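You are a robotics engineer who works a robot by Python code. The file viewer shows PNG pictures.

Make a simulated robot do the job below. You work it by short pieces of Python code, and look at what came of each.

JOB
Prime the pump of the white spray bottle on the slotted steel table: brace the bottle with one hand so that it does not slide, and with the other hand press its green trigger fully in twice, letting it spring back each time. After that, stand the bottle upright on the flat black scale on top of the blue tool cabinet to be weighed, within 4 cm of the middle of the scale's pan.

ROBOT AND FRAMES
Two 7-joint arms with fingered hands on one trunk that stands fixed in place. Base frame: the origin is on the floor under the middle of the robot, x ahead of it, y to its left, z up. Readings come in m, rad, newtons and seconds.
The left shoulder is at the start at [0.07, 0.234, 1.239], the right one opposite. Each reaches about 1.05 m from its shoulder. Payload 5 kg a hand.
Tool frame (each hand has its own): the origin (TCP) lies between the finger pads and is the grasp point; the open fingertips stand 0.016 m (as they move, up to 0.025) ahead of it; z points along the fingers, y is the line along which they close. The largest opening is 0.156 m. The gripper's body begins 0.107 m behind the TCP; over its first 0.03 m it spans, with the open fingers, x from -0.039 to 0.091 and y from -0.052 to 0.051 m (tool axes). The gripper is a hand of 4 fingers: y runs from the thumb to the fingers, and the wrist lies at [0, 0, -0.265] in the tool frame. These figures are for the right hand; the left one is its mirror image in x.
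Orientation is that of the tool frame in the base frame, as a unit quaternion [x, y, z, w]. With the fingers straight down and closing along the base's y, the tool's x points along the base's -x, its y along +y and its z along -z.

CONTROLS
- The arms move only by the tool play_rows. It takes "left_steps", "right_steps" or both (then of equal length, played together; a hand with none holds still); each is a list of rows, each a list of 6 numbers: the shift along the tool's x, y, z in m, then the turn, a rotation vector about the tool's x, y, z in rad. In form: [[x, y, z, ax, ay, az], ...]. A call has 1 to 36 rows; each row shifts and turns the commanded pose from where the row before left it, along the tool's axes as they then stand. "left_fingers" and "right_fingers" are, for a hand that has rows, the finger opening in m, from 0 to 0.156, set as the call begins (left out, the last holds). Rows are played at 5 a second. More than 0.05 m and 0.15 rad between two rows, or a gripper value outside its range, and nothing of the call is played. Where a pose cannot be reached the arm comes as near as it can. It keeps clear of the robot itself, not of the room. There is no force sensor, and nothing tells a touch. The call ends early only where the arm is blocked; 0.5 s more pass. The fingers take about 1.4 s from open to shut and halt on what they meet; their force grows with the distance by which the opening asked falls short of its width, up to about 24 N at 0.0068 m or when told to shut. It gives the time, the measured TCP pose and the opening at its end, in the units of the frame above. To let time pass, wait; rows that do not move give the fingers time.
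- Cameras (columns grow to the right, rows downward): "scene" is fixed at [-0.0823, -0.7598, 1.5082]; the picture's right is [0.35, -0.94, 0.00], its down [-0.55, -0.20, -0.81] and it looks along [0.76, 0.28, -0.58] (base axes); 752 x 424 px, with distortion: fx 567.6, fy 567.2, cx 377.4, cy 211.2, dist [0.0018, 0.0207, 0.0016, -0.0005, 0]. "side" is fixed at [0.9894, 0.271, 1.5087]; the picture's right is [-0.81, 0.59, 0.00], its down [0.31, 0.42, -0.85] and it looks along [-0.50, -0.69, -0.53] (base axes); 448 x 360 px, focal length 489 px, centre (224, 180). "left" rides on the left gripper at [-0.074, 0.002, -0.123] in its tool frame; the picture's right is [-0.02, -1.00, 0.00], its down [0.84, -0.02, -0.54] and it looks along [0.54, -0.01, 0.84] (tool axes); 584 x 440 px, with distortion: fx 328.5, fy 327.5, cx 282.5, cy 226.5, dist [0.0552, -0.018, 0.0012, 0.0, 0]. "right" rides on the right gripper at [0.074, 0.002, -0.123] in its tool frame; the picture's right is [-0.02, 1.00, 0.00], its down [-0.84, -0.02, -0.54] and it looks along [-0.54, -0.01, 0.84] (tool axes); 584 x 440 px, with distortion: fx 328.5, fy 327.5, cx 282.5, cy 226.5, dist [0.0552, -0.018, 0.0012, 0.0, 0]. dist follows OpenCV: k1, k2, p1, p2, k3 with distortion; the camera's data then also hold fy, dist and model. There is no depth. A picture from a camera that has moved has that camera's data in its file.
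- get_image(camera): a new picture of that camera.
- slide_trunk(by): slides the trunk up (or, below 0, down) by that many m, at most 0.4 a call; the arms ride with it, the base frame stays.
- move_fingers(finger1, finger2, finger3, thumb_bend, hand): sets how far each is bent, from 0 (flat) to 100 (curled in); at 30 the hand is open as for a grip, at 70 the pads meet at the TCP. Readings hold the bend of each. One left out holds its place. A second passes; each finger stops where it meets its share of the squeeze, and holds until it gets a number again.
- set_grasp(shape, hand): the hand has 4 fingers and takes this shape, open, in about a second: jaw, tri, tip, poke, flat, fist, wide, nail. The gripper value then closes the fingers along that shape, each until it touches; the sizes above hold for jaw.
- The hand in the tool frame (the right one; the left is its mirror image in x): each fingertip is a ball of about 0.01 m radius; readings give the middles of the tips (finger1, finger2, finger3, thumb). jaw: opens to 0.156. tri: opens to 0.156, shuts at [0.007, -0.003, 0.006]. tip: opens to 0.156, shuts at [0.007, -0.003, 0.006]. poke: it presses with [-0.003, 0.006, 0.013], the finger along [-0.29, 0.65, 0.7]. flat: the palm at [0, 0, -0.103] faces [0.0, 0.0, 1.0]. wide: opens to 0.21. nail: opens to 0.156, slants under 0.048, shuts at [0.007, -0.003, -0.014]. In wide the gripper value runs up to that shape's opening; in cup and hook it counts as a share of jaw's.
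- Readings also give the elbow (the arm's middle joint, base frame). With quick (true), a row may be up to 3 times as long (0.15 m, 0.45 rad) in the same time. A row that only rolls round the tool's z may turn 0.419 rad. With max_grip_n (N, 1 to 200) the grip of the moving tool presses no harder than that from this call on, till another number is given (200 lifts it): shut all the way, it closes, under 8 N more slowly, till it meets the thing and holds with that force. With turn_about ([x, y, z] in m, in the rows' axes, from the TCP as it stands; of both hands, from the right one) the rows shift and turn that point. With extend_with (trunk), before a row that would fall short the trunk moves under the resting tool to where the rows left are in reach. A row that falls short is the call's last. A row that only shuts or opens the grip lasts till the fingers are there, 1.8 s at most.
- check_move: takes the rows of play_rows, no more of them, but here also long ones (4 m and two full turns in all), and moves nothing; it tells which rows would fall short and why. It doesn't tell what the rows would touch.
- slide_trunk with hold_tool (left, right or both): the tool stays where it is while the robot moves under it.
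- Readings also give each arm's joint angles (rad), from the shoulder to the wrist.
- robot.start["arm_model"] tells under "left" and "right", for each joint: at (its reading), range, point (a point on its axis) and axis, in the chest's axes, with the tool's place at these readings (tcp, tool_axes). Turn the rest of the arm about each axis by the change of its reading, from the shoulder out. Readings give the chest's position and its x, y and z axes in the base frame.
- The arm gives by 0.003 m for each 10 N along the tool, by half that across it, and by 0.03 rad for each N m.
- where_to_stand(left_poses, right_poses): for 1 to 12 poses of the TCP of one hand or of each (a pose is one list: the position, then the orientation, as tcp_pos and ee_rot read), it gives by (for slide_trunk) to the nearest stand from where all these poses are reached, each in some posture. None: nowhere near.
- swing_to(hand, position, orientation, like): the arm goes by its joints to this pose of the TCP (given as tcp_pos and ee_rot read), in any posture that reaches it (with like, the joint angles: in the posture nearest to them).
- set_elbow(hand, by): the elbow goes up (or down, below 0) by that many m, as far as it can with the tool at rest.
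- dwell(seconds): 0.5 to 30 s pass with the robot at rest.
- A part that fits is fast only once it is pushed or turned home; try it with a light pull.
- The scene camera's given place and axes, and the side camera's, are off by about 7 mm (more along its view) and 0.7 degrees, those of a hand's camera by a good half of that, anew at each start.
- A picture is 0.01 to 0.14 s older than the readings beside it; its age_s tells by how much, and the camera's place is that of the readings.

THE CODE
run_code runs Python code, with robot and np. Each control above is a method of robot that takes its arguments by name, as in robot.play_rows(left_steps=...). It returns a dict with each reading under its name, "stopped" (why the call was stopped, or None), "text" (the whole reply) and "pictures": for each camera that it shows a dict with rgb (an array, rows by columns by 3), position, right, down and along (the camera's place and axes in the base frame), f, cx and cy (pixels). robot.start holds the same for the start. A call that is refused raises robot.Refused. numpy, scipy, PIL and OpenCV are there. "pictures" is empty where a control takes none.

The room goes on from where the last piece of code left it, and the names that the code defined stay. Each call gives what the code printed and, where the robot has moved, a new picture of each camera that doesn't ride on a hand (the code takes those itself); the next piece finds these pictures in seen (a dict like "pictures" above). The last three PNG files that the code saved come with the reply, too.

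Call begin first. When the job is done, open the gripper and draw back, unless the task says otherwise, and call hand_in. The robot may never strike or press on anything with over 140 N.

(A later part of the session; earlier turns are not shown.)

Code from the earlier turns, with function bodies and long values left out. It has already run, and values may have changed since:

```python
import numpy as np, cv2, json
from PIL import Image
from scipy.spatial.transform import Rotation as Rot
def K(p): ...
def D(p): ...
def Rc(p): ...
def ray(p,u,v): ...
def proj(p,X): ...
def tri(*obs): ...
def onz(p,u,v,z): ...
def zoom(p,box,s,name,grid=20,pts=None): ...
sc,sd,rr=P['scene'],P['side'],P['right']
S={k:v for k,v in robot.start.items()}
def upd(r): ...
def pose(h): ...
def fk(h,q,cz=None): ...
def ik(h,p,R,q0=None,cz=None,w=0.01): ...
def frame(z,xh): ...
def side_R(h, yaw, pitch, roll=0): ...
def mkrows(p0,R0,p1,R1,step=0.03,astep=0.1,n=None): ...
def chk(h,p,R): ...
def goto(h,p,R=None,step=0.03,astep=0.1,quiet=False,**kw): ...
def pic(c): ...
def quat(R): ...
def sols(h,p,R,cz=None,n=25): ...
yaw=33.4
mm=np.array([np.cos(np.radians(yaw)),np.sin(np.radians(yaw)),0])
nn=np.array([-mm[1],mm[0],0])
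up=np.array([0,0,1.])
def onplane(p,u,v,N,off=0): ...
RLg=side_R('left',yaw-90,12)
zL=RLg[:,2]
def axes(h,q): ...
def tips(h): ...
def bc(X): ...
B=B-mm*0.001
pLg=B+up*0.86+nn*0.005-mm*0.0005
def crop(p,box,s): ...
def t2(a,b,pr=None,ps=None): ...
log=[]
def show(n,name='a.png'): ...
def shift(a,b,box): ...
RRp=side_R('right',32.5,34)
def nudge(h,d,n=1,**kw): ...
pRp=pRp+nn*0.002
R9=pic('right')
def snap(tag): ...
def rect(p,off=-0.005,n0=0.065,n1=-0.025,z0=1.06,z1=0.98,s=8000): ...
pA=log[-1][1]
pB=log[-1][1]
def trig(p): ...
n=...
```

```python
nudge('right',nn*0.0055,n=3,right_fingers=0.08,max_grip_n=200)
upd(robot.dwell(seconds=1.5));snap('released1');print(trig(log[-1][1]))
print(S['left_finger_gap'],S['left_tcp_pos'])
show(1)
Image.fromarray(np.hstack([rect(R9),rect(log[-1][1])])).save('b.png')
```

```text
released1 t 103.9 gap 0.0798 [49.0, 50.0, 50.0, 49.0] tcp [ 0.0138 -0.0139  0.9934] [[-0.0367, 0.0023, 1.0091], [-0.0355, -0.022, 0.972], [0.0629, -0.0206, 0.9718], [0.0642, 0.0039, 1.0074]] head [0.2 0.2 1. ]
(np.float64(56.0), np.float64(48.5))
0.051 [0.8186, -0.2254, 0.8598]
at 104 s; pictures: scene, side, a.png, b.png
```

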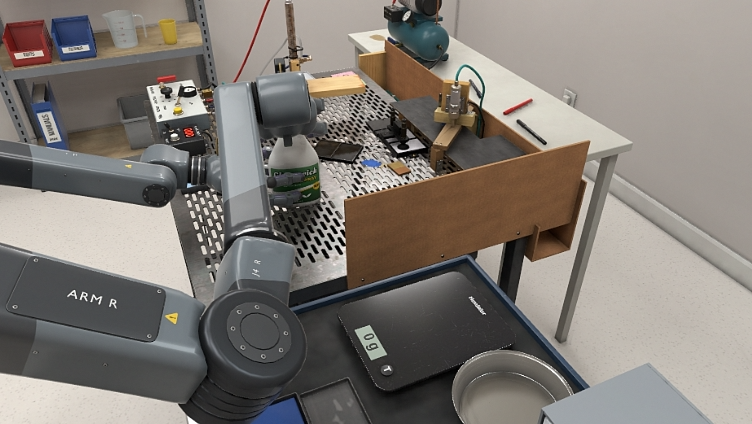

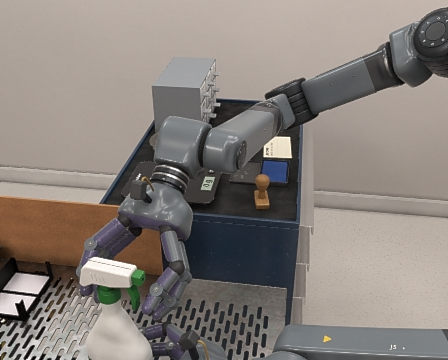

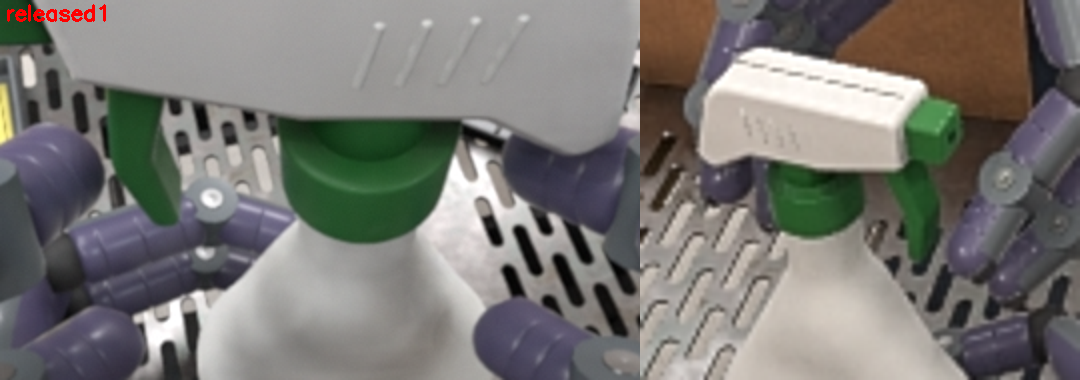

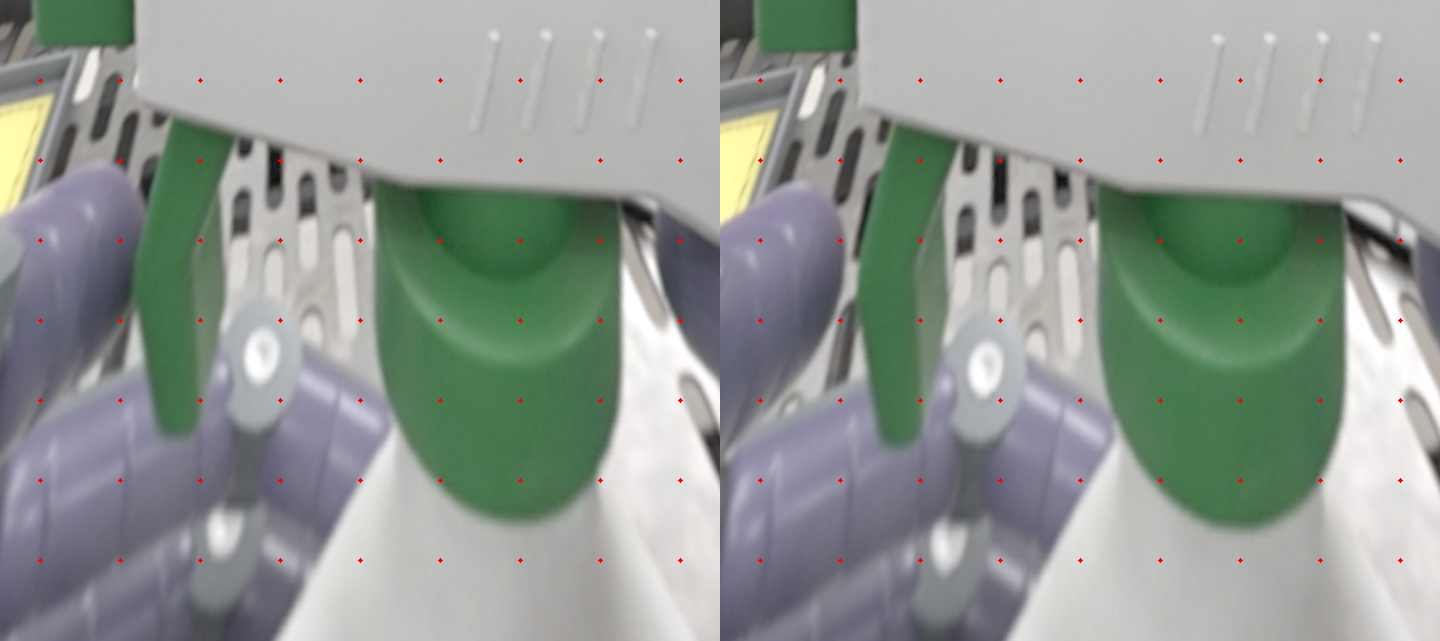

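```python
nudge('right',-mm*0.001,right_fingers=0.071)
nudge('right',-nn*0.0055,n=3,right_fingers=0.0,max_grip_n=14)
upd(robot.dwell(seconds=1));snap('2nd F14');print(trig(log[-1][1]))
nudge('right',[0,0,0],n=4,right_fingers=0.0,max_grip_n=200);snap('2nd full');print(trig(log[-1][1]))
show(2)
```

```text
2nd F14 t 107.2 gap 0.0507 [56.0, 65.0, 66.0, 51.0] tcp [ 0.0079 -0.0169  0.9953] [[-0.028, 0.0001, 1.0101], [-0.0121, -0.0247, 0.9733], [0.0254, -0.0242, 0.9736], [0.0542, 0.0023, 1.009]] head [0.2 0.2 1. ]
(np.float64(53.3), np.float64(45.7))
2nd full t 108.5 gap 0.0343 [62.0, 70.0, 73.0, 56.0] tcp [ 0.0068 -0.0189  0.9943] [[-0.0191, -0.0026, 1.0107], [-0.0053, -0.0293, 0.9741], [0.0082, -0.0288, 0.9741], [0.0427, -0.0003, 1.0082]] head [2. 0. 1.]
(np.float64(16.3), np.float64(8.0))
at 108 s; pictures: scene, side, a.png
```

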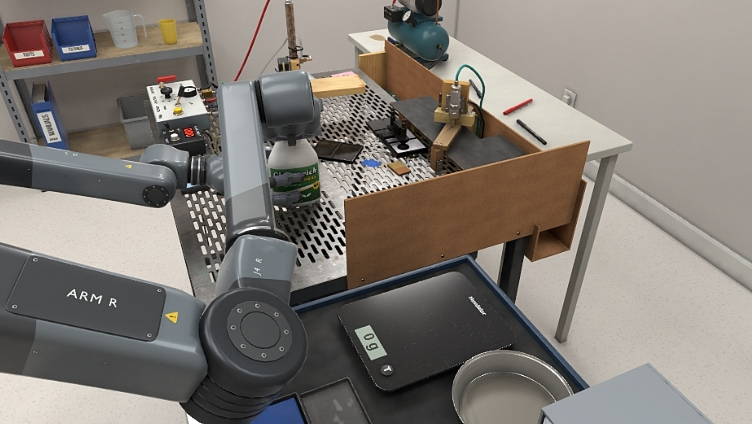

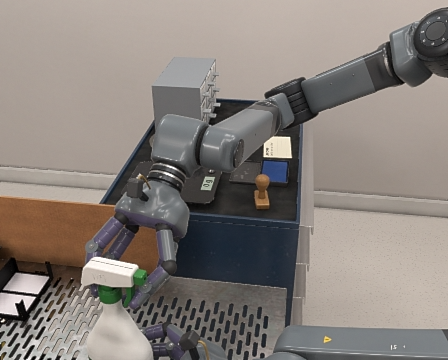

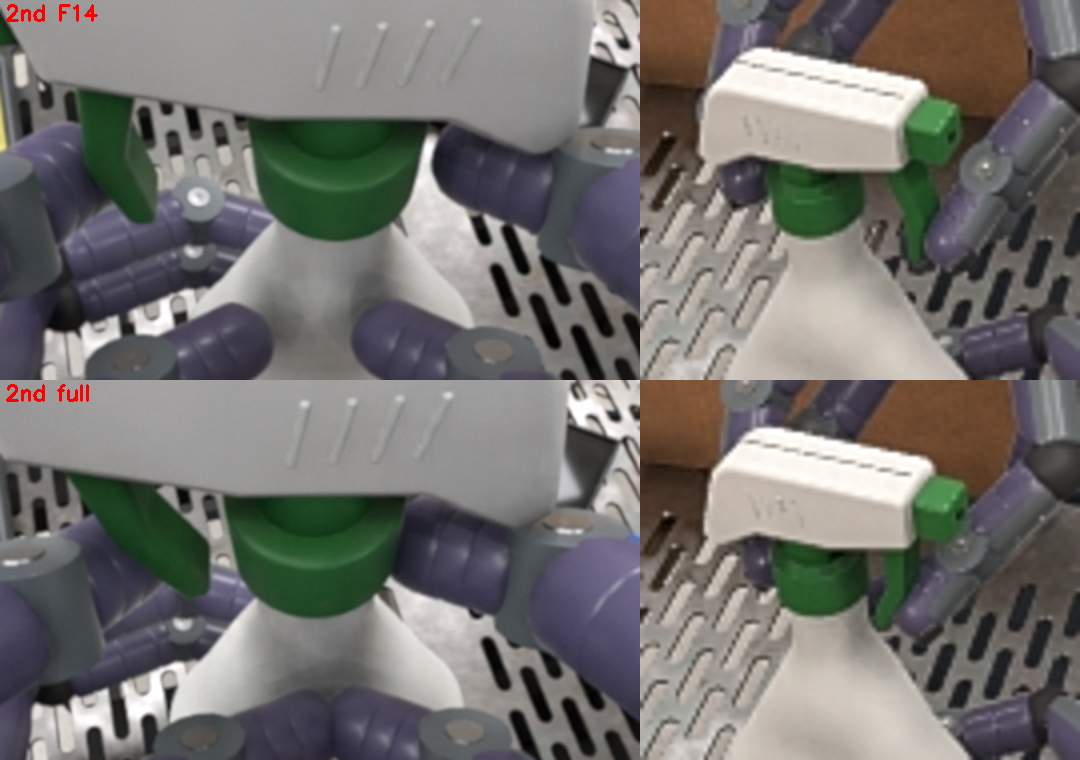

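```python
pC=log[-1][1]
nudge('right',-nn*0.004,n=3);snap('2nd push');print(trig(log[-1][1]))
pD=log[-1][1]
def rm(p):
    im=rect(p,s=10000).astype(float);g=im[...,1]-(im[...,0]+im[...,2])/2
    G=cv2.morphologyEx((g>14).astype(np.uint8),cv2.MORPH_CLOSE,np.ones((7,7)))
    n,lab,st,cen=cv2.connectedComponentsWithStats(G)
    t,c=sorted(sorted(range(1,n),key=lambda i:-st[i,4])[:2],key=lambda i:cen[i,0])
    def edge(i,r0,r1):
        rs=np.arange(r0,r1);xs=np.array([np.nonzero(lab[r]==i)[0].min() for r in rs]);k=np.polyfit(rs,xs,1);return np.degrees(np.arctan(k[0]))
    ys,xs=np.nonzero(lab==t);yb=ys.max()
    return 'upper %.1f lower %.1f collar %.1f  tip-collar %.1f mm'%(edge(t,yb-350,yb-220),edge(t,yb-150,yb-30),edge(c,260,400),(st[c,0]-xs[ys>yb-25].mean())/10)
for nme,p in [('rest',R9),('1st',pA),('1st push',pB),('2nd',pC),('2nd push',pD)]+[(l[0],l[1]) for l in log if l[0] in('F8','F14','released1','0.036')]: print(nme,rm(p))
Image.fromarray(np.hstack([rect(pA),rect(pD)])).save('c.png')
```

```text
2nd push t 109.6 gap 0.0339 [62.0, 69.0, 73.0, 56.0] tcp [ 0.0052 -0.0185  0.9947] [[-0.0208, -0.0021, 1.011], [-0.0063, -0.0269, 0.9733], [0.0065, -0.0281, 0.9746], [0.041, 0.0002, 1.0086]] head [ 1.  -0.2  1. ]
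(np.float64(16.2), np.float64(7.5))
rest upper -12.8 lower 10.4 collar -0.5  tip-collar 24.6 mm
1st upper 6.6 lower 26.0 collar -0.2  tip-collar 9.9 mm
1st push upper 7.1 lower 25.4 collar -1.5  tip-collar 10.0 mm
Traceback (most recent call last):
  File "code34", line 14, in <module>
    for nme,p in [('rest',R9),('1st',pA),('1st push',pB),('2nd',pC),('2nd push',pD)]+[(l[0],l[1]) for l in log if l[0] in('F8','F14','released1','0.036')]: print(nme,rm(p))
                                                                                                                                                                      ~~^^^
  File "code34", line 13, in rm
    return 'upper %.1f lower %.1f collar %.1f  tip-collar %.1f mm'%(edge(t,yb-350,yb-220),edge(t,yb-150,yb-30),edge(c,260,400),(st[c,0]-xs[ys>yb-25].mean())/10)
                                                                                                               ~~~~^^^^^^^^^^^
  File "code34", line 11, in edge
    rs=np.arange(r0,r1);xs=np.array([np.nonzero(lab[r]==i)[0].min() for r in rs]);k=np.polyfit(rs,xs,1);return np.degrees(np.arctan(k[0]))
                                     ~~~~~~~~~~~~~~~~~~~~~~~~~~~~^^
ValueError: zero-size array to reduction operation minimum which has no identity
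at 110 s; pictures: scene, side
```

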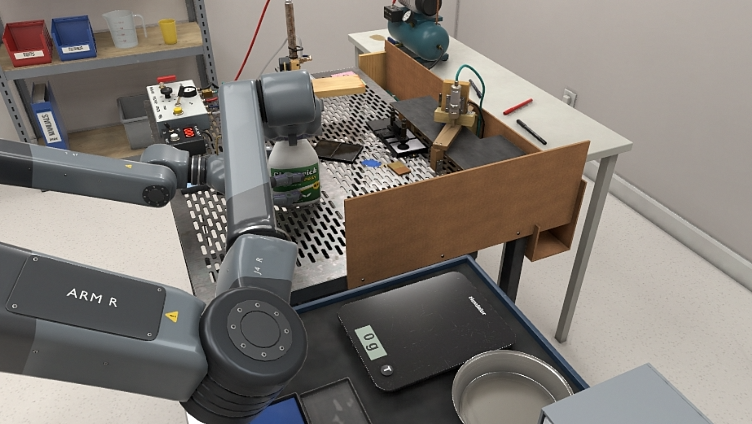

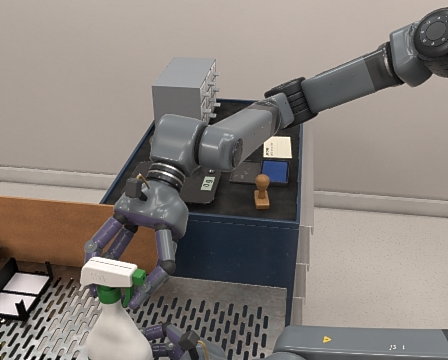

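```python
def rm(p):
    im=rect(p,s=10000).astype(float);g=im[...,1]-(im[...,0]+im[...,2])/2
    G=cv2.morphologyEx((g>14).astype(np.uint8),cv2.MORPH_CLOSE,np.ones((7,7)))
    n,lab,st,cen=cv2.connectedComponentsWithStats(G)
    t,c=sorted(sorted(range(1,n),key=lambda i:-st[i,4])[:2],key=lambda i:cen[i,0])
    def edge(i,r0,r1):
        rs=np.array([r for r in range(r0,r1) if (lab[r]==i).any()]);xs=np.array([np.nonzero(lab[r]==i)[0].min() for r in rs]);k=np.polyfit(rs,xs,1);return np.degrees(np.arctan(k[0]))
    ys,xs=np.nonzero(lab==t);yb=ys.max()
    return 'upper %.1f lower %.1f collar %.1f  tip-collar %.1f mm'%(edge(t,yb-350,yb-220),edge(t,yb-150,yb-30),edge(c,st[c,1]+30,st[c,1]+170),(st[c,0]-xs[ys>yb-25].mean())/10)
for nme,p in [('rest',R9),('1st',pA),('1st push',pB),('2nd',pC),('2nd push',pD)]+[(l[0],l[1]) for l in log if l[0] in('F8','F14','released1','0.036')]: print(nme,rm(p))
Image.fromarray(np.hstack([rect(pA),rect(pD)])).save('c.png')
```

```text
rest upper -12.8 lower 10.4 collar -0.4  tip-collar 24.6 mm
1st upper 6.6 lower 26.0 collar 0.0  tip-collar 9.9 mm
1st push upper 7.1 lower 25.4 collar -1.6  tip-collar 10.0 mm
2nd upper 9.6 lower 27.0 collar 0.4  tip-collar 10.2 mm
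2nd push upper 8.9 lower 27.1 collar -0.2  tip-collar 10.2 mm
0.036 upper -2.3 lower 23.5 collar 0.6  tip-collar 15.4 mm
F14 upper 6.4 lower 27.0 collar 0.2  tip-collar 9.9 mm
F8 upper 6.4 lower 28.0 collar 0.2  tip-collar 10.0 mm
released1 upper -13.7 lower 10.4 collar 0.8  tip-collar 24.7 mm
at 110 s; pictures: c.png
```

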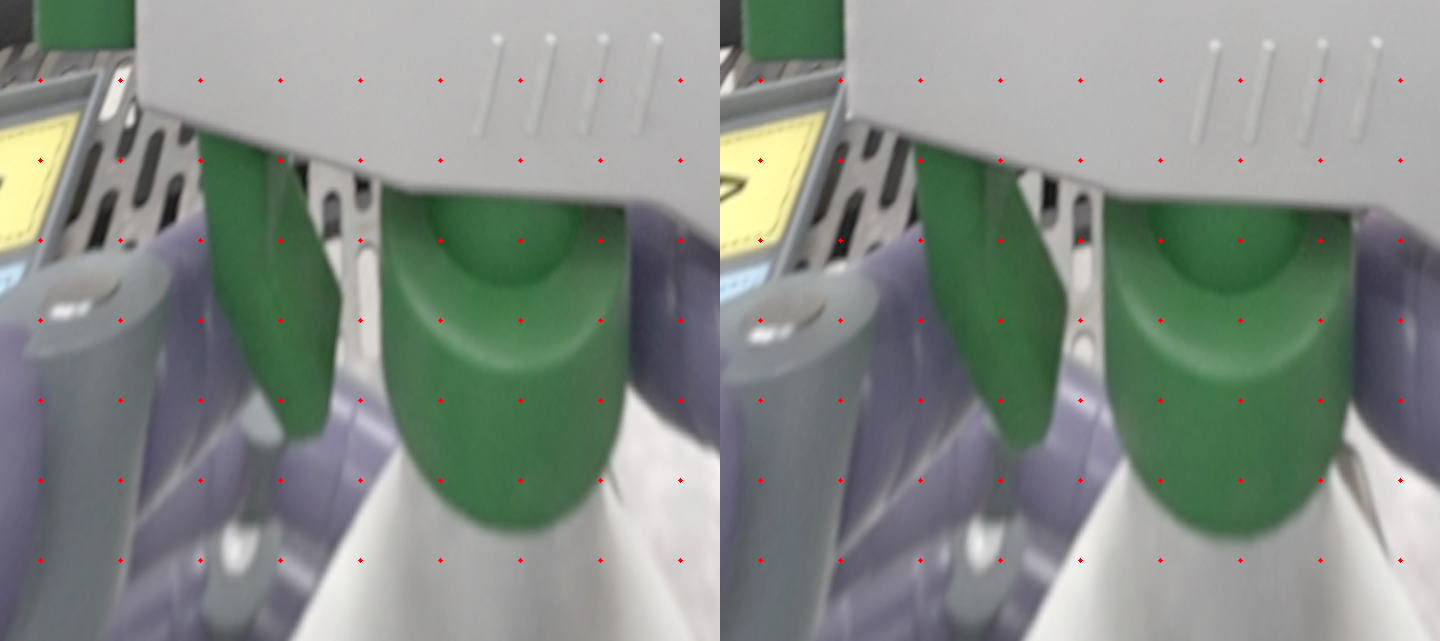

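```python
nudge('right',nn*0.008,n=3,right_fingers=0.085)
upd(robot.dwell(seconds=1.5));snap('released2');print(trig(log[-1][1]),rm(log[-1][1]))
print(S['left_finger_gap'],S['left_tcp_pos'])
show(1)
```

```text
released2 t 112.4 gap 0.0857 [48.0, 48.0, 49.0, 48.0] tcp [ 0.0119 -0.0175  0.9943] [[-0.0408, 0.0, 1.0087], [-0.0405, -0.0256, 0.9743], [0.0629, -0.023, 0.9718], [0.0636, 0.0016, 1.0086]] head [0.2 0.6 1. ]
(np.float64(54.4), np.float64(47.0)) upper -13.8 lower 12.2 collar 0.4  tip-collar 25.2 mm
0.051 [0.8198, -0.2235, 0.8603]
at 112 s; pictures: scene, side, a.png
```

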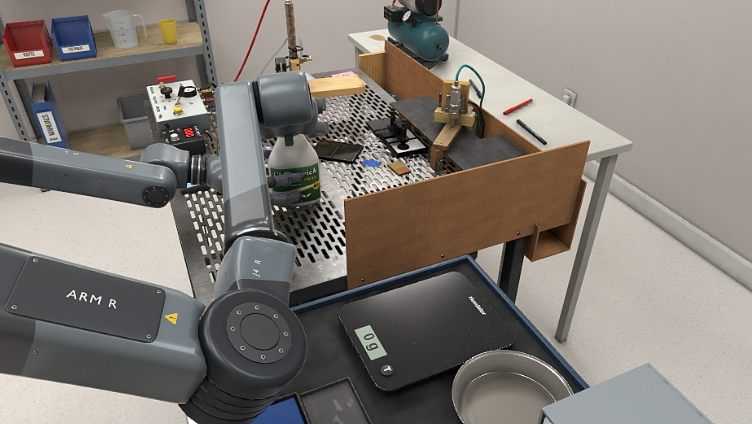

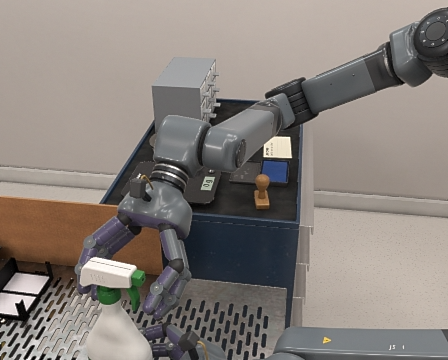

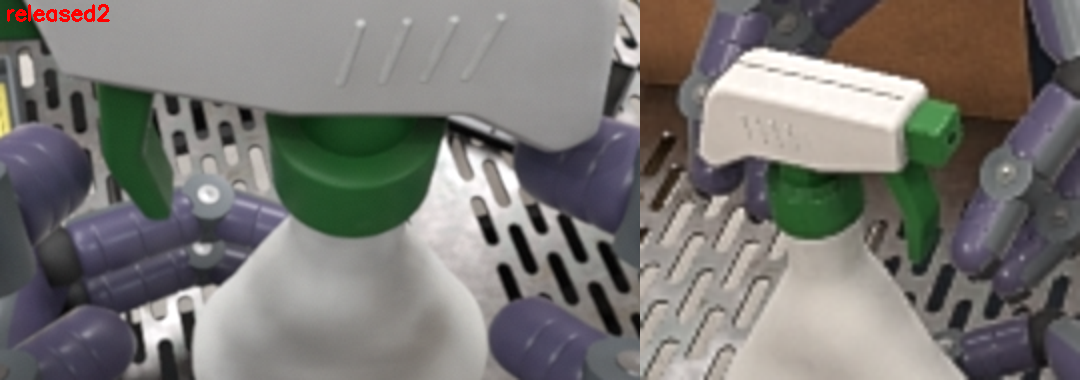

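```python
nudge('right',[0,0,0],right_fingers=0.115)
goto('right',pRp-mm*0.08+up*0.02,RRp,step=0.015)
goto('right',pRp-mm*0.16+up*0.18,RRp,step=0.025)
SC=np.array([0.488,-0.62,0.882])
for yw in (-70,-80,-90):
  for cz in (1.24,1.15):
    print('yaw',yw,'cz',cz)
    q=np.array(S['left_joint angles'])
    for p,y in [(pLg+up*0.11,yaw-90),(pLg+up*0.22,yaw-90),((pLg+SC)/2*[1,1,0]+up*1.08,(yaw-90+yw)/2),(SC+up*0.198,yw),(SC+up*0.06,yw)]:
        q,e=ik('left',p,side_R('left',y,12),q,cz);pts=fk('left',q,cz)[2]
        print(q.round(2),'%.3f'%e,pts[3].round(2),pts[5].round(2),axes('left',q)[5].round(2))
```

```text
right at [ 0.7338 -0.2709  1.0146] err [-0.0005 -0.0013  0.0005] ang 0.004 gap 0.1132 q [0.349, 1.168, -0.414, 2.063, 1.154, -0.738, 1.649] elb [0.1504, -0.5522, 1.1086] chest 1.239
right at [ 0.6677 -0.3111  1.1741] err [ 0.0002  0.0025 -0.    ] ang 0.004 gap 0.1132 q [0.372, 1.773, -0.223, 2.215, 1.791, -0.604, 1.6] elb [0.0793, -0.578, 1.3082] chest 1.2395
yaw -70 cz 1.24
[ 1.02  0.26 -1.35  1.31  0.92 -0.14  1.69] 0.000 [0.37 0.29 1.06] [ 0.68 -0.01  1.03] [-0.84 -0.52 -0.12]
[ 1.12  0.3  -1.27  1.44  0.91 -0.3   1.78] 0.000 [0.38 0.31 1.1 ] [ 0.68 -0.01  1.14] [-0.84 -0.5  -0.21]
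[ 0.89 -0.06 -1.22  1.46  0.4  -0.49  2.  ] 0.000 [0.35 0.18 1.03] [ 0.54 -0.19  1.14] [-0.85 -0.33 -0.4 ]
[ 1.24 -0.38 -1.71  1.17 -0.05 -0.36  2.97] 0.064 [0.36 0.07 1.13] [ 0.4  -0.35  1.13] [-0.23  0.13 -0.97]
[ 0.87 -0.38 -1.64  0.98 -0.46 -0.22  2.98] 0.102 [0.31 0.07 1.03] [ 0.4  -0.34  1.01] [-0.22  0.15 -0.96]
yaw -70 cz 1.15
[ 1.13  0.31 -1.33  1.42  0.88 -0.25  1.83] 0.000 [0.38 0.31 1.01] [ 0.68 -0.01  1.03] [-0.84 -0.49 -0.26]
[ 1.28  0.33 -1.28  1.49  0.99 -0.38  1.86] 0.000 [0.4  0.32 1.06] [ 0.68 -0.01  1.14] [-0.83 -0.48 -0.28]
[ 1.11 -0.03 -1.26  1.52  0.5  -0.56  2.14] 0.000 [0.39 0.19 1.  ] [ 0.54 -0.19  1.14] [-0.8  -0.28 -0.52]
[ 1.5  -0.38 -1.71  1.25  0.2  -0.4   2.98] 0.058 [0.38 0.07 1.12] [ 0.4  -0.36  1.13] [-0.22  0.14 -0.97]
[ 1.11 -0.38 -1.71  1.11 -0.19 -0.32  2.98] 0.072 [0.35 0.07 1.01] [ 0.4  -0.35  1.  ] [-0.22  0.14 -0.97]
yaw -80 cz 1.24
[ 1.02  0.26 -1.35  1.31  0.92 -0.14  1.69] 0.000 [0.37 0.29 1.06] [ 0.68 -0.01  1.03] [-0.84 -0.52 -0.12]
[ 1.12  0.3  -1.27  1.44  0.91 -0.3   1.78] 0.000 [0.38 0.31 1.1 ] [ 0.68 -0.01  1.14] [-0.84 -0.5  -0.21]
[ 0.99 -0.01 -1.28  1.46  0.62 -0.42  1.9 ] 0.000 [0.37 0.2  1.06] [ 0.56 -0.18  1.14] [-0.91 -0.29 -0.31]
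[ 1.23 -0.38 -1.67  1.14  0.32 -0.19  2.55] 0.042 [0.36 0.07 1.13] [ 0.44 -0.35  1.14] [-0.58  0.07 -0.81]
[ 0.89 -0.38 -1.62  1.02  0.3  -0.09  2.21] 0.087 [0.31 0.07 1.04] [ 0.44 -0.34  1.  ] [-0.82 -0.01 -0.58]
yaw -80 cz 1.15
[ 1.13  0.31 -1.33  1.42  0.88 -0.25  1.83] 0.000 [0.38 0.31 1.01] [ 0.68 -0.01  1.03] [-0.84 -0.49 -0.26]
[ 1.28  0.33 -1.28  1.49  0.99 -0.38  1.86] 0.000 [0.4  0.32 1.06] [ 0.68 -0.01  1.14] [-0.83 -0.48 -0.28]
[ 1.18  0.01 -1.3   1.51  0.7  -0.48  2.02] 0.000 [0.4  0.2  1.02] [ 0.56 -0.18  1.14] [-0.87 -0.25 -0.42]
[ 1.48 -0.38 -1.67  1.2   0.5  -0.22  2.62] 0.032 [0.38 0.07 1.12] [ 0.44 -0.35  1.13] [-0.52  0.09 -0.85]
[ 1.11 -0.38 -1.67  1.09  0.23 -0.15  2.52] 0.053 [0.35 0.07 1.01] [ 0.44 -0.35  1.  ] [-0.6   0.07 -0.79]
yaw -90 cz 1.24
[ 1.02  0.26 -1.35  1.31  0.92 -0.14  1.69] 0.000 [0.37 0.29 1.06] [ 0.68 -0.01  1.03] [-0.84 -0.52 -0.12]
[ 1.12  0.3  -1.27  1.44  0.91 -0.3   1.78] 0.000 [0.38 0.31 1.1 ] [ 0.68 -0.01  1.14] [-0.84 -0.5  -0.21]
[ 1.12  0.03 -1.37  1.44  0.91 -0.32  1.76] 0.000 [0.39 0.21 1.09] [ 0.58 -0.17  1.14] [-0.95 -0.24 -0.19]
[ 1.32 -0.38 -1.6   1.16  1.41 -0.17  1.49] 0.044 [0.37 0.07 1.16] [ 0.48 -0.35  1.13] [-1.   -0.02  0.08]
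[ 1.04 -0.38 -1.57  1.06  1.59 -0.17  1.  ] 0.092 [0.34 0.07 1.08] [ 0.47 -0.33  1.  ] [-0.84 -0.13  0.53]
yaw -90 cz 1.15
[ 1.13  0.31 -1.33  1.42  0.88 -0.25  1.83] 0.000 [0.38 0.31 1.01] [ 0.68 -0.01  1.03] [-0.84 -0.49 -0.26]
[ 1.28  0.33 -1.28  1.49  0.99 -0.38  1.86] 0.000 [0.4  0.32 1.06] [ 0.68 -0.01  1.14] [-0.83 -0.48 -0.28]
[ 1.28  0.04 -1.36  1.49  0.98 -0.39  1.86] 0.000 [0.41 0.22 1.06] [ 0.58 -0.17  1.14] [-0.94 -0.22 -0.28]
[ 1.53 -0.38 -1.58  1.19  1.5  -0.2   1.6 ] 0.035 [0.38 0.07 1.14] [ 0.48 -0.35  1.13] [-1.    0.   -0.03]
[ 1.22 -0.38 -1.6   1.13  1.45 -0.17  1.35] 0.056 [0.36 0.07 1.04] [ 0.48 -0.34  1.  ] [-0.98 -0.05  0.21]
at 118 s; pictures: scene, side
```

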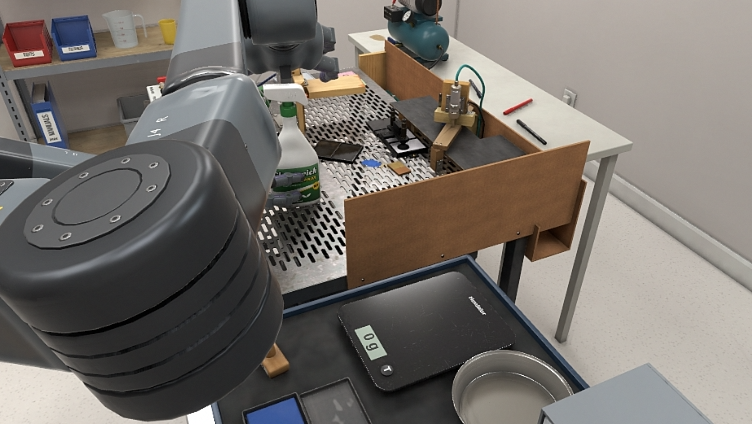

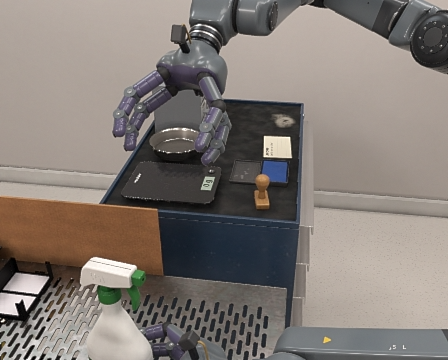

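```python
def topR(xdir,tilt=0):
    R=frame([0,0,-1],xdir)
    return Rot.from_rotvec(mm*np.radians(tilt)).as_matrix()@R
def sim(h,wps,q=None,cz=None,n=6):
    q=np.array(S[h+'_joint angles']) if q is None else q
    p0,R0=pose(h)
    for p1,R1 in wps:
        rv=Rot.from_matrix(R0.T@R1).as_rotvec();worst=0
        for t in np.linspace(0,1,n+1)[1:]:
            q,e=ik(h,p0+(p1-p0)*t,R0@Rot.from_rotvec(rv*t).as_matrix(),q,cz);worst=max(worst,e)
        pts=fk(h,q,cz)[2];print(p1.round(2),q.round(2),'%.3f'%worst,pts[3].round(2),pts[5].round(2));p0,R0=p1,R1
pT=B+up*1.062+nn*0.002
for sgn in (1,-1):
  for tl in (0,-10):
    R=topR(sgn*nn,tl);print('sgn',sgn,'tilt',tl,R[:,2])
    for dy in (0,):
        Rs=Rot.from_rotvec([0,0,np.radians(dy)]).as_matrix()@R
        sim('right',[(pT+up*0.1,R),(pT,R),(pT+up*0.21,R),(SC+up*0.39,Rs),(SC+up*0.262,Rs)])
```

```text
sgn 1 tilt 0 [ 0.  0. -1.]
[ 0.82 -0.23  1.16] [-1.13  2.55  1.29  1.22  1.89 -1.58  0.01] 0.165 [ 0.35 -0.4   1.36] [ 0.76 -0.25  1.42]
[ 0.82 -0.23  1.06] [-1.13  2.55  1.09  1.3   1.95 -1.37  0.02] 0.161 [ 0.35 -0.41  1.36] [ 0.76 -0.25  1.33]
[ 0.82 -0.23  1.27] [-1.13  2.55  1.52  1.17  1.8  -1.76  0.01] 0.226 [ 0.35 -0.4   1.37] [ 0.73 -0.26  1.51]
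[ 0.49 -0.62  1.27] [ 0.02  1.87  0.41  1.56  1.89 -1.99 -0.47] 0.064 [ 0.1  -0.57  1.36] [ 0.49 -0.62  1.54]
[ 0.49 -0.62  1.14] [ 0.5   1.78 -0.25  1.76  1.8  -1.79 -0.44] 0.001 [ 0.07 -0.58  1.31] [ 0.49 -0.62  1.41]
sgn 1 tilt -10 [ 0.0956 -0.145  -0.9848]
[ 0.82 -0.23  1.16] [-1.13  2.55  1.29  1.32  1.73 -1.57  0.08] 0.145 [ 0.35 -0.4   1.36] [ 0.74 -0.22  1.42]
[ 0.82 -0.23  1.06] [-1.13  2.55  1.09  1.39  1.77 -1.37  0.13] 0.140 [ 0.35 -0.41  1.36] [ 0.74 -0.22  1.32]
[ 0.82 -0.23  1.27] [-1.13  2.55  1.51  1.26  1.65 -1.75  0.05] 0.204 [ 0.35 -0.4   1.37] [ 0.72 -0.22  1.51]
[ 0.49 -0.62  1.27] [ 0.2   1.75  0.33  1.74  1.68 -1.99 -0.41] 0.032 [ 0.09 -0.58  1.32] [ 0.46 -0.58  1.53]
[ 0.49 -0.62  1.14] [ 0.67  1.88 -0.46  1.93  1.72 -1.63 -0.39] 0.000 [ 0.03 -0.57  1.33] [ 0.46 -0.58  1.4 ]
sgn -1 tilt 0 [ 0.  0. -1.]
[ 0.82 -0.23  1.16] [-1.13  2.55  1.27  1.15  1.94 -1.57  2.98] 0.208 [ 0.35 -0.4   1.36] [ 0.77 -0.28  1.42]
[ 0.82 -0.23  1.06] [-1.13  2.55  1.07  1.22  2.04 -1.37  2.98] 0.204 [ 0.35 -0.41  1.36] [ 0.77 -0.28  1.33]
[ 0.82 -0.23  1.27] [-1.12  2.55  1.49  1.1   1.83 -1.75  2.98] 0.263 [ 0.35 -0.4   1.37] [ 0.74 -0.29  1.51]
[ 0.49 -0.62  1.27] [ 0.02  1.87  0.41  1.56  1.89 -1.99  2.67] 0.089 [ 0.1  -0.57  1.36] [ 0.49 -0.62  1.54]
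[ 0.49 -0.62  1.14] [ 0.5   1.78 -0.25  1.76  1.8  -1.79  2.7 ] 0.001 [ 0.07 -0.58  1.31] [ 0.49 -0.62  1.41]
sgn -1 tilt -10 [ 0.0956 -0.145  -0.9848]
[ 0.82 -0.23  1.16] [-1.13  2.55  1.28  1.21  1.8  -1.56  2.98] 0.232 [ 0.35 -0.4   1.36] [ 0.76 -0.26  1.42]
[ 0.82 -0.23  1.06] [-1.13  2.55  1.07  1.26  1.9  -1.36  2.98] 0.241 [ 0.35 -0.41  1.36] [ 0.76 -0.27  1.33]
[ 0.82 -0.23  1.27] [-1.13  2.55  1.51  1.17  1.67 -1.74  2.98] 0.261 [ 0.35 -0.4   1.37] [ 0.73 -0.26  1.52]
[ 0.49 -0.62  1.27] [ 0.2   1.75  0.32  1.74  1.69 -1.99  2.73] 0.100 [ 0.08 -0.58  1.32] [ 0.46 -0.58  1.53]
[ 0.49 -0.62  1.14] [ 0.67  1.88 -0.46  1.93  1.72 -1.63  2.75] 0.000 [ 0.03 -0.57  1.33] [ 0.46 -0.58  1.4 ]
at 118 s; pictures: none, as the robot has not moved
```

```python
for cz in (1.36,1.45):
  for sgn in (1,):
    R=topR(sgn*nn,0);print('cz',cz,'sgn',sgn)
    sols('right',pT,R,cz,n=16);print(' up');sols('right',pT+up*0.1,R,cz,n=16)
R=topR(nn,0)
print(robot.where_to_stand(right_poses=[list(map(float,p))+quat(R) for p in (pT,pT+up*0.08,pT+up*0.12-mm*0.05+nn*0.03,SC+up*0.33,SC+up*0.262)])['text'])
```

```text
cz 1.36 sgn 1
  m 0.45 [ 1.49  0.42 -1.5   0.93  1.49 -1.56 -0.07] [ 0.4  -0.35  1.33]
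  m 0.02 [ 1.79  0.27 -2.55  0.59 -0.66  1.31  2.64] [ 0.41 -0.31  1.41]
  m 0.02 [ 1.18  0.18 -0.24  0.65 -2.84  1.81  2.56] [ 0.4  -0.29  1.26]
  m 0.02 [ 1.32 -0.38  1.13  0.92  1.97  1.69  2.1 ] [ 0.4  -0.13  1.29]
  m 0.02 [ 1.32 -0.38  1.13  0.92  1.97  1.69  2.1 ] [ 0.4  -0.13  1.29]
  m 0.02 [ 1.32 -0.38  1.13  0.92  1.97  1.69  2.1 ] [ 0.4  -0.13  1.29]
  m 0.02 [ 1.74 -0.38  2.02  0.92  1.2   1.36  2.1 ] [ 0.4  -0.13  1.4 ]
 up
  m 0.45 [ 1.78  0.39 -1.83  0.91  1.83 -1.56 -0.09] [ 0.4  -0.34  1.42]
  m 0.33 [ 1.64  0.41 -1.51  0.91  1.57 -1.67 -0.08] [ 0.4  -0.34  1.38]
  m 0.25 [ 1.53  0.39 -1.3   0.91  1.38 -1.75 -0.09] [ 0.41 -0.34  1.36]
  m 0.09 [ 1.34 -0.21  0.31  0.62 -0.37 -1.92 -0.59] [ 0.41 -0.17  1.31]
  m 0.06 [ 1.31 -0.22  0.69  0.85  2.36  1.94  2.21] [ 0.41 -0.18  1.29]
  m 0.06 [ 1.8  -0.35  2.08  0.52 -2.05 -1.55 -0.7 ] [ 0.4  -0.14  1.42]
  m 0.06 [ 1.53 -0.35  1.08  0.52 -1.13 -1.76 -0.7 ] [ 0.41 -0.14  1.36]
  m 0.02 [ 1.47 -0.38  1.15  0.9   1.89  1.8   2.09] [ 0.41 -0.13  1.34]
cz 1.45 sgn 1
  m 0.68 [ 1.54  0.35 -1.89  0.84  1.77 -1.31 -0.11] [ 0.41 -0.32  1.43]
  m 0.38 [ 1.21  0.25 -0.68  0.48 -2.43  1.57  2.62] [ 0.4  -0.3   1.35]
  m 0.35 [ 1.11  0.21 -0.79  0.78  0.78 -1.65 -0.24] [ 0.39 -0.28  1.32]
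  m 0.34 [ 1.18  0.23 -0.58  0.49 -2.52  1.59  2.61] [ 0.4  -0.3   1.35]
  m 0.23 [ 1.11 -0.17  0.24  0.55 -0.29 -1.65 -0.56] [ 0.4  -0.18  1.33]
  m 0.17 [ 1.16 -0.23  0.49  0.5  -0.54 -1.6  -0.6 ] [ 0.4  -0.17  1.34]
  m 0.12 [ 1.23 -0.28  0.78  0.46 -0.82 -1.55 -0.64] [ 0.4  -0.16  1.36]
  m 0.07 [ 1.6  -0.33  2.04  0.83  1.22  1.26  2.12] [ 0.41 -0.15  1.45]
 up
  m 0.55 [ 1.64  0.41 -1.78  0.93  1.73 -1.46 -0.08] [ 0.4  -0.34  1.47]
  m 0.31 [ 1.38  0.34 -1.02  0.55 -2.08  1.66  2.69] [ 0.41 -0.32  1.4 ]
  m 0.29 [ 1.45  0.36 -1.26  0.53 -1.86  1.61  2.71] [ 0.41 -0.33  1.42]
  m 0.26 [ 1.27  0.33 -0.99  0.91  1.05 -1.75 -0.14] [ 0.4  -0.32  1.37]
  m 0.15 [ 1.16  0.16 -0.58  0.84  0.62 -1.85 -0.27] [ 0.4  -0.27  1.33]
  m 0.15 [ 1.15 -0.16  0.55  0.84  2.55  1.86  2.27] [ 0.4  -0.19  1.33]
  m 0.11 [ 1.86 -0.29  2.31  0.89  0.92  1.29  2.16] [ 0.41 -0.16  1.53]
  m 0.02 [ 1.75 -0.38  2.03  0.92  1.19  1.37  2.1 ] [ 0.4  -0.13  1.5 ]
by: None
at 118 s; pictures: scene, side
```

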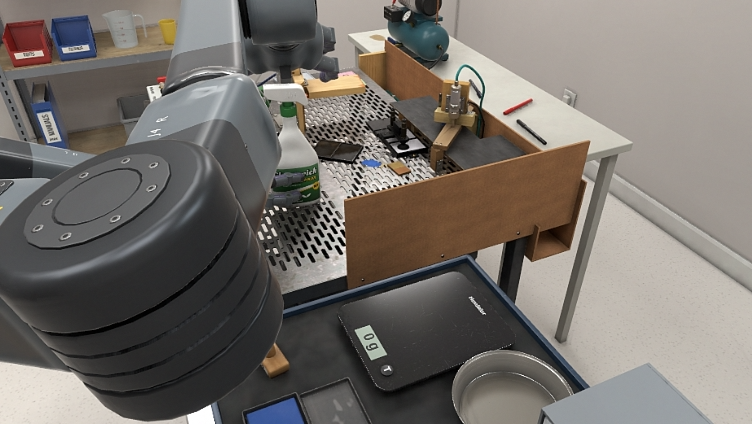

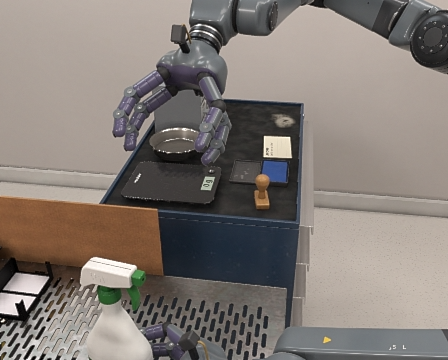

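```python
B2=np.array([0.655,-0.235,0.0])
Rt=topR(nn,0)
pT2=B2+up*1.062+nn*0.002
sim('right',[(np.array([0.62,-0.33,1.21]),side_R('right',33,75)),(np.array([0.60,-0.33,1.20]),Rt),(pT2+up*0.09,Rt),(pT2,Rt)])
print('left');sim('left',[(pLg+up*0.03,RLg),(pLg+B2-B+up*0.03,RLg),(pLg+B2-B,RLg),(pLg+B2-B-zL*0.15,RLg)])
print(robot.where_to_stand(right_poses=[list(map(float,p))+quat(Rt) for p in (pT2,pT2+up*0.19,SC+up*0.37,SC+up*0.262)])['text'])
zoom(sc,(150,60,600,424),2.5,'a.png',0,pts=[B2+up*0.8+nn*0.052*np.cos(a)+mm*0.028*np.sin(a) for a in np.linspace(0,6.28,16)]+[SC])
```

```text
[ 0.62 -0.33  1.21] [-0.22  2.26  0.46  1.86  2.28 -1.27  1.51] 0.000 [ 0.15 -0.49  1.46] [ 0.56 -0.37  1.47]
[ 0.6  -0.33  1.2 ] [-0.46  2.26  0.72  1.77  2.19 -1.58  0.02] 0.000 [ 0.2  -0.49  1.44] [ 0.6  -0.33  1.46]
[ 0.65 -0.23  1.15] [-0.67  2.49  0.81  1.67  2.24 -1.43  0.1 ] 0.000 [ 0.27 -0.43  1.46] [ 0.65 -0.23  1.42]
[ 0.65 -0.23  1.06] [-0.75  2.47  0.74  1.75  2.16 -1.27  0.14] 0.000 [ 0.28 -0.43  1.43] [ 0.65 -0.23  1.33]
left
[ 0.82 -0.23  0.89] [ 1.04  0.22 -1.5   1.17  1.15  0.03  1.52] 0.000 [0.37 0.28 1.06] [ 0.68 -0.01  0.95]
[ 0.65 -0.23  0.89] [ 0.37  0.25 -0.99  1.7   0.42 -0.33  1.6 ] 0.000 [0.21 0.3  0.92] [ 0.51 -0.02  0.95]
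[ 0.65 -0.23  0.86] [ 0.36  0.25 -1.01  1.64  0.43 -0.26  1.58] 0.000 [0.21 0.29 0.92] [ 0.51 -0.02  0.92]
[ 0.57 -0.11  0.89] [ 0.14  0.63 -0.91  2.07  0.42 -0.27  1.64] 0.000 [0.13 0.42 0.95] [0.43 0.11 0.95]
by: 0.1
at 118 s; pictures: scene, side, a.png
```

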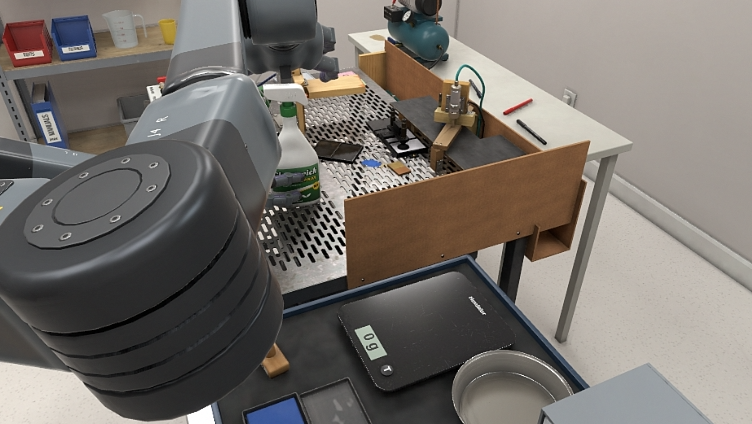

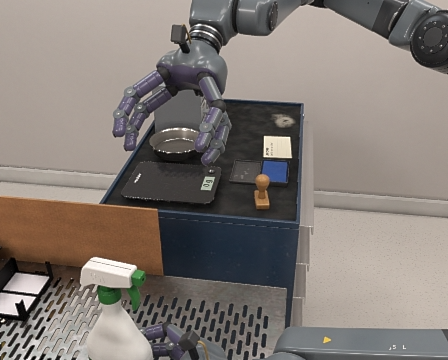

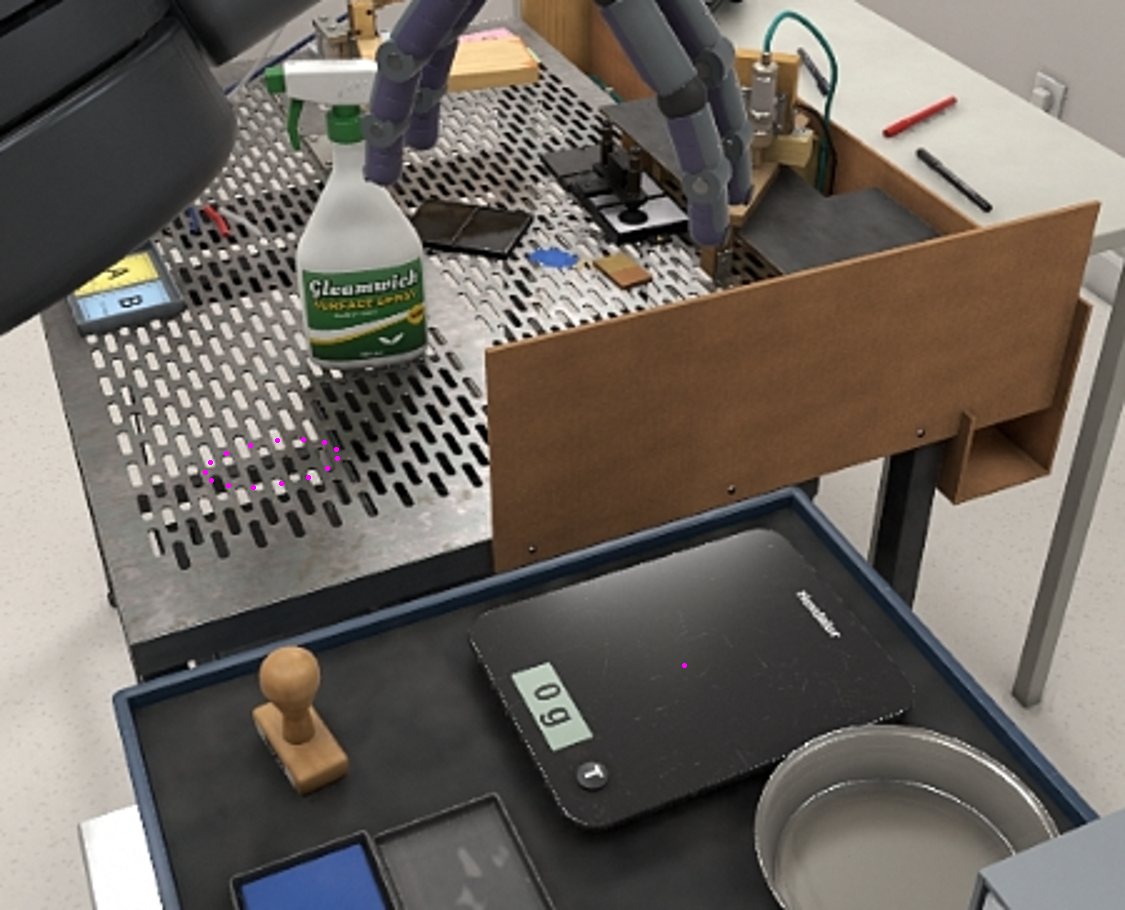

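```python
goto('right',[0.57,-0.42,1.19],side_R('right',45,30),step=0.025,astep=0.06,right_fingers=0.156)
Lb=pic('left');Rb=pic('right');pL0,RL0=pose('left')
nudge('left',up*0.03,n=6)
print(pose('left')[0]-pL0,Rot.from_matrix(RL0.T@pose('left')[1]).as_rotvec(),S['left_finger_gap'])
La=pic('left');Ra=pic('right')
Image.fromarray(np.vstack([np.hstack([Lb['rgb'],La['rgb']]),np.hstack([Rb['rgb'],Ra['rgb']])])).save('a.png')
```

```text
right at [ 0.5713 -0.4184  1.1915] err [0.0013 0.0016 0.0015] ang 0.008 gap 0.1559 q [1.0, 2.002, -0.827, 2.049, 2.634, -0.859, 0.66] elb [-0.024, -0.5621, 1.3277] chest 1.2395
[-0.0007  0.0011  0.0311] [-0.0018 -0.002  -0.0008] 0.0513
at 123 s; pictures: scene, side, a.png
```

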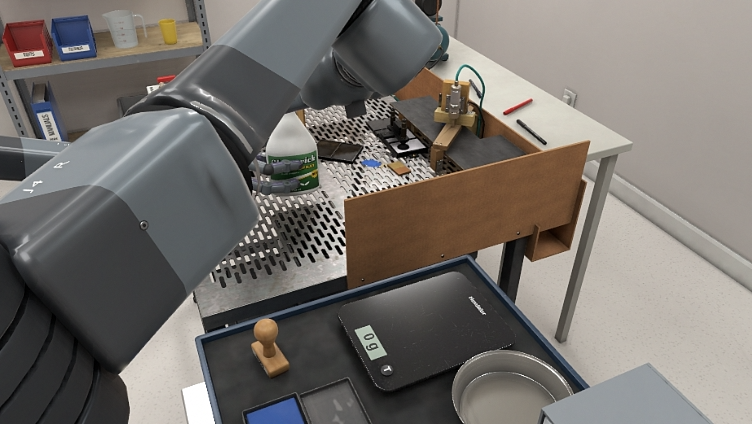

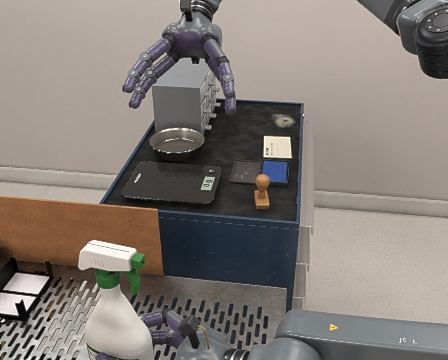

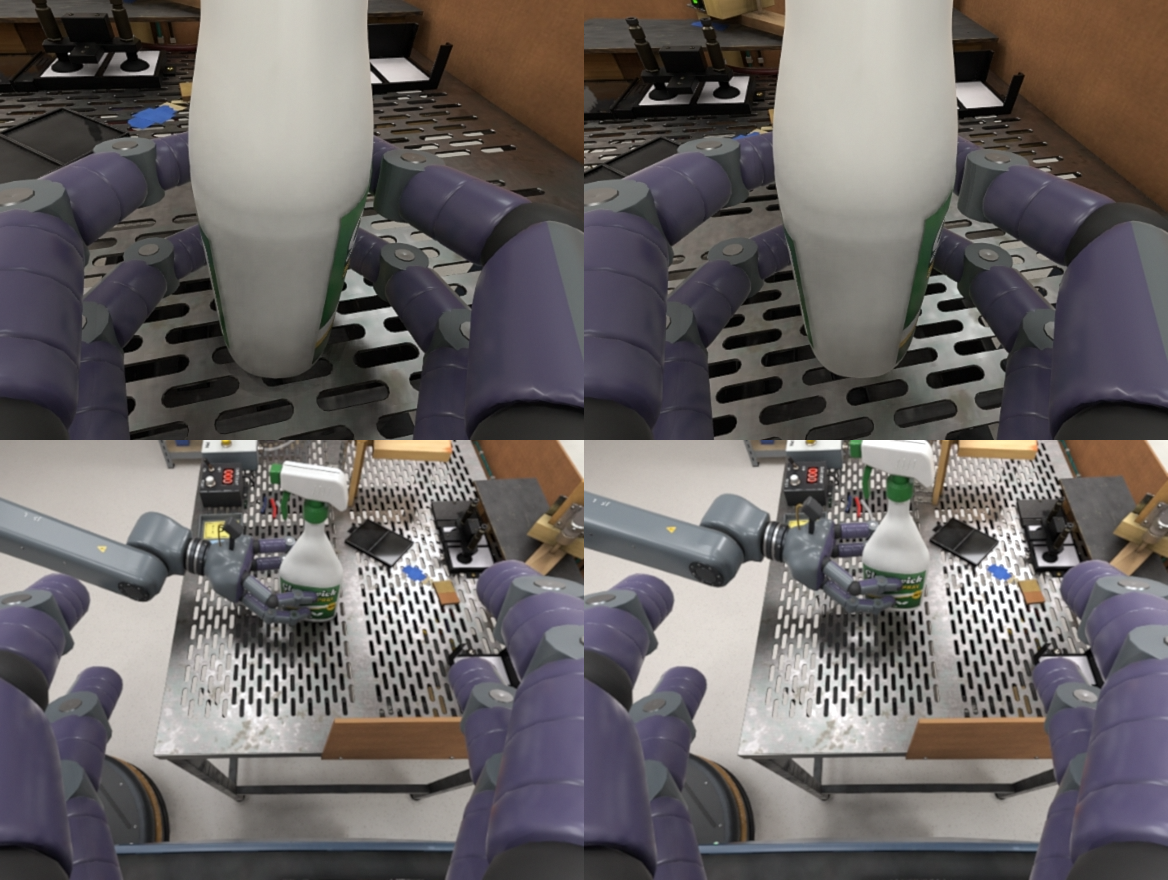

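```python
dB=B2-B
goto('left',pL0+dB+up*0.03,RL0,step=0.015)
goto('left',pL0+dB+up*0.008,RL0,step=0.008)
goto('left',pL0+dB-up*0.001,RL0,step=0.003)
La=pic('left');Ra=pic('right')
print(S['left_finger_gap'])
Image.fromarray(np.hstack([La['rgb'],Ra['rgb']])).save('a.png')
```

```text
left at [ 0.654  -0.2299  0.8898] err [0.0018 0.0001 0.0002] ang 0.003 gap 0.0514 q [0.365, 0.255, -0.979, 1.709, 0.445, -0.34, 1.574] elb [0.2105, 0.2953, 0.9189] chest 1.2393
left at [ 0.6516 -0.2311  0.872 ] err [-0.0006 -0.0011  0.0044] ang 0.007 gap 0.0513 q [0.356, 0.25, -0.99, 1.672, 0.454, -0.298, 1.553] elb [0.2091, 0.295, 0.9206] chest 1.2391
left at [ 0.6509 -0.2303  0.8614] err [-0.0013 -0.0003  0.0028] ang 0.004 gap 0.0514 q [0.356, 0.25, -0.997, 1.653, 0.463, -0.284, 1.545] elb [0.2091, 0.295, 0.9206] chest 1.239
0.0514
at 128 s; pictures: scene, side, a.png
```

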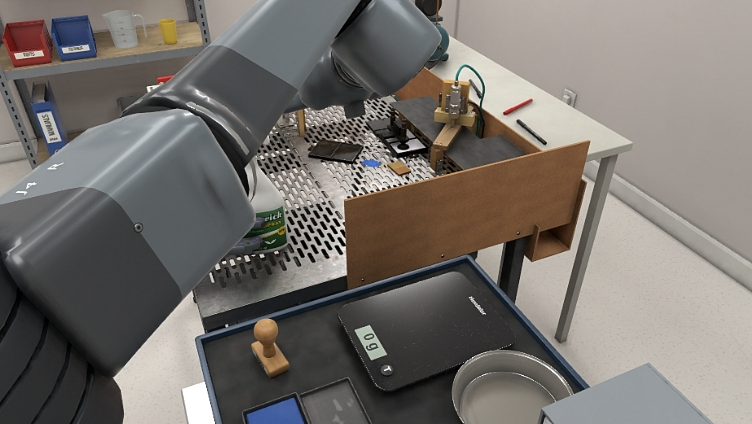

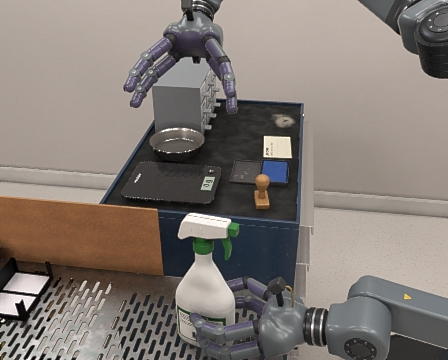

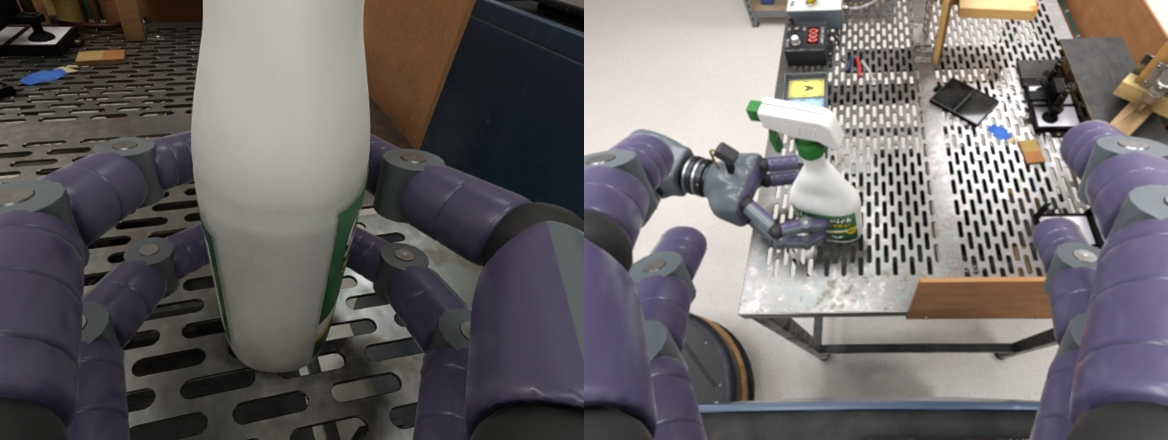

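```python
sA=pic('side')
nudge('left',-up*0.001)
nudge('left',[0,0,0],n=2,right_fingers=None) if False else None
nudge('left',[0,0,0],n=2,left_fingers=0.07)
sB=pic('side');print(shift(sB,sA,(182,214,238,240)),S['left_finger_gap'])
nudge('left',[0,0,0],n=2,left_fingers=0.14)
sC=pic('side');print(shift(sC,sA,(182,214,238,240)),S['left_finger_gap'])
Image.fromarray(np.hstack([crop(p,(150,200,280,360),3) for p in (sA,sB,sC)])).save('a.png')
```

```text
(0.0, 0.0, 0.999) 0.0703
(0.0, 0.0, 0.999) 0.1393
at 132 s; pictures: scene, side, a.png
```

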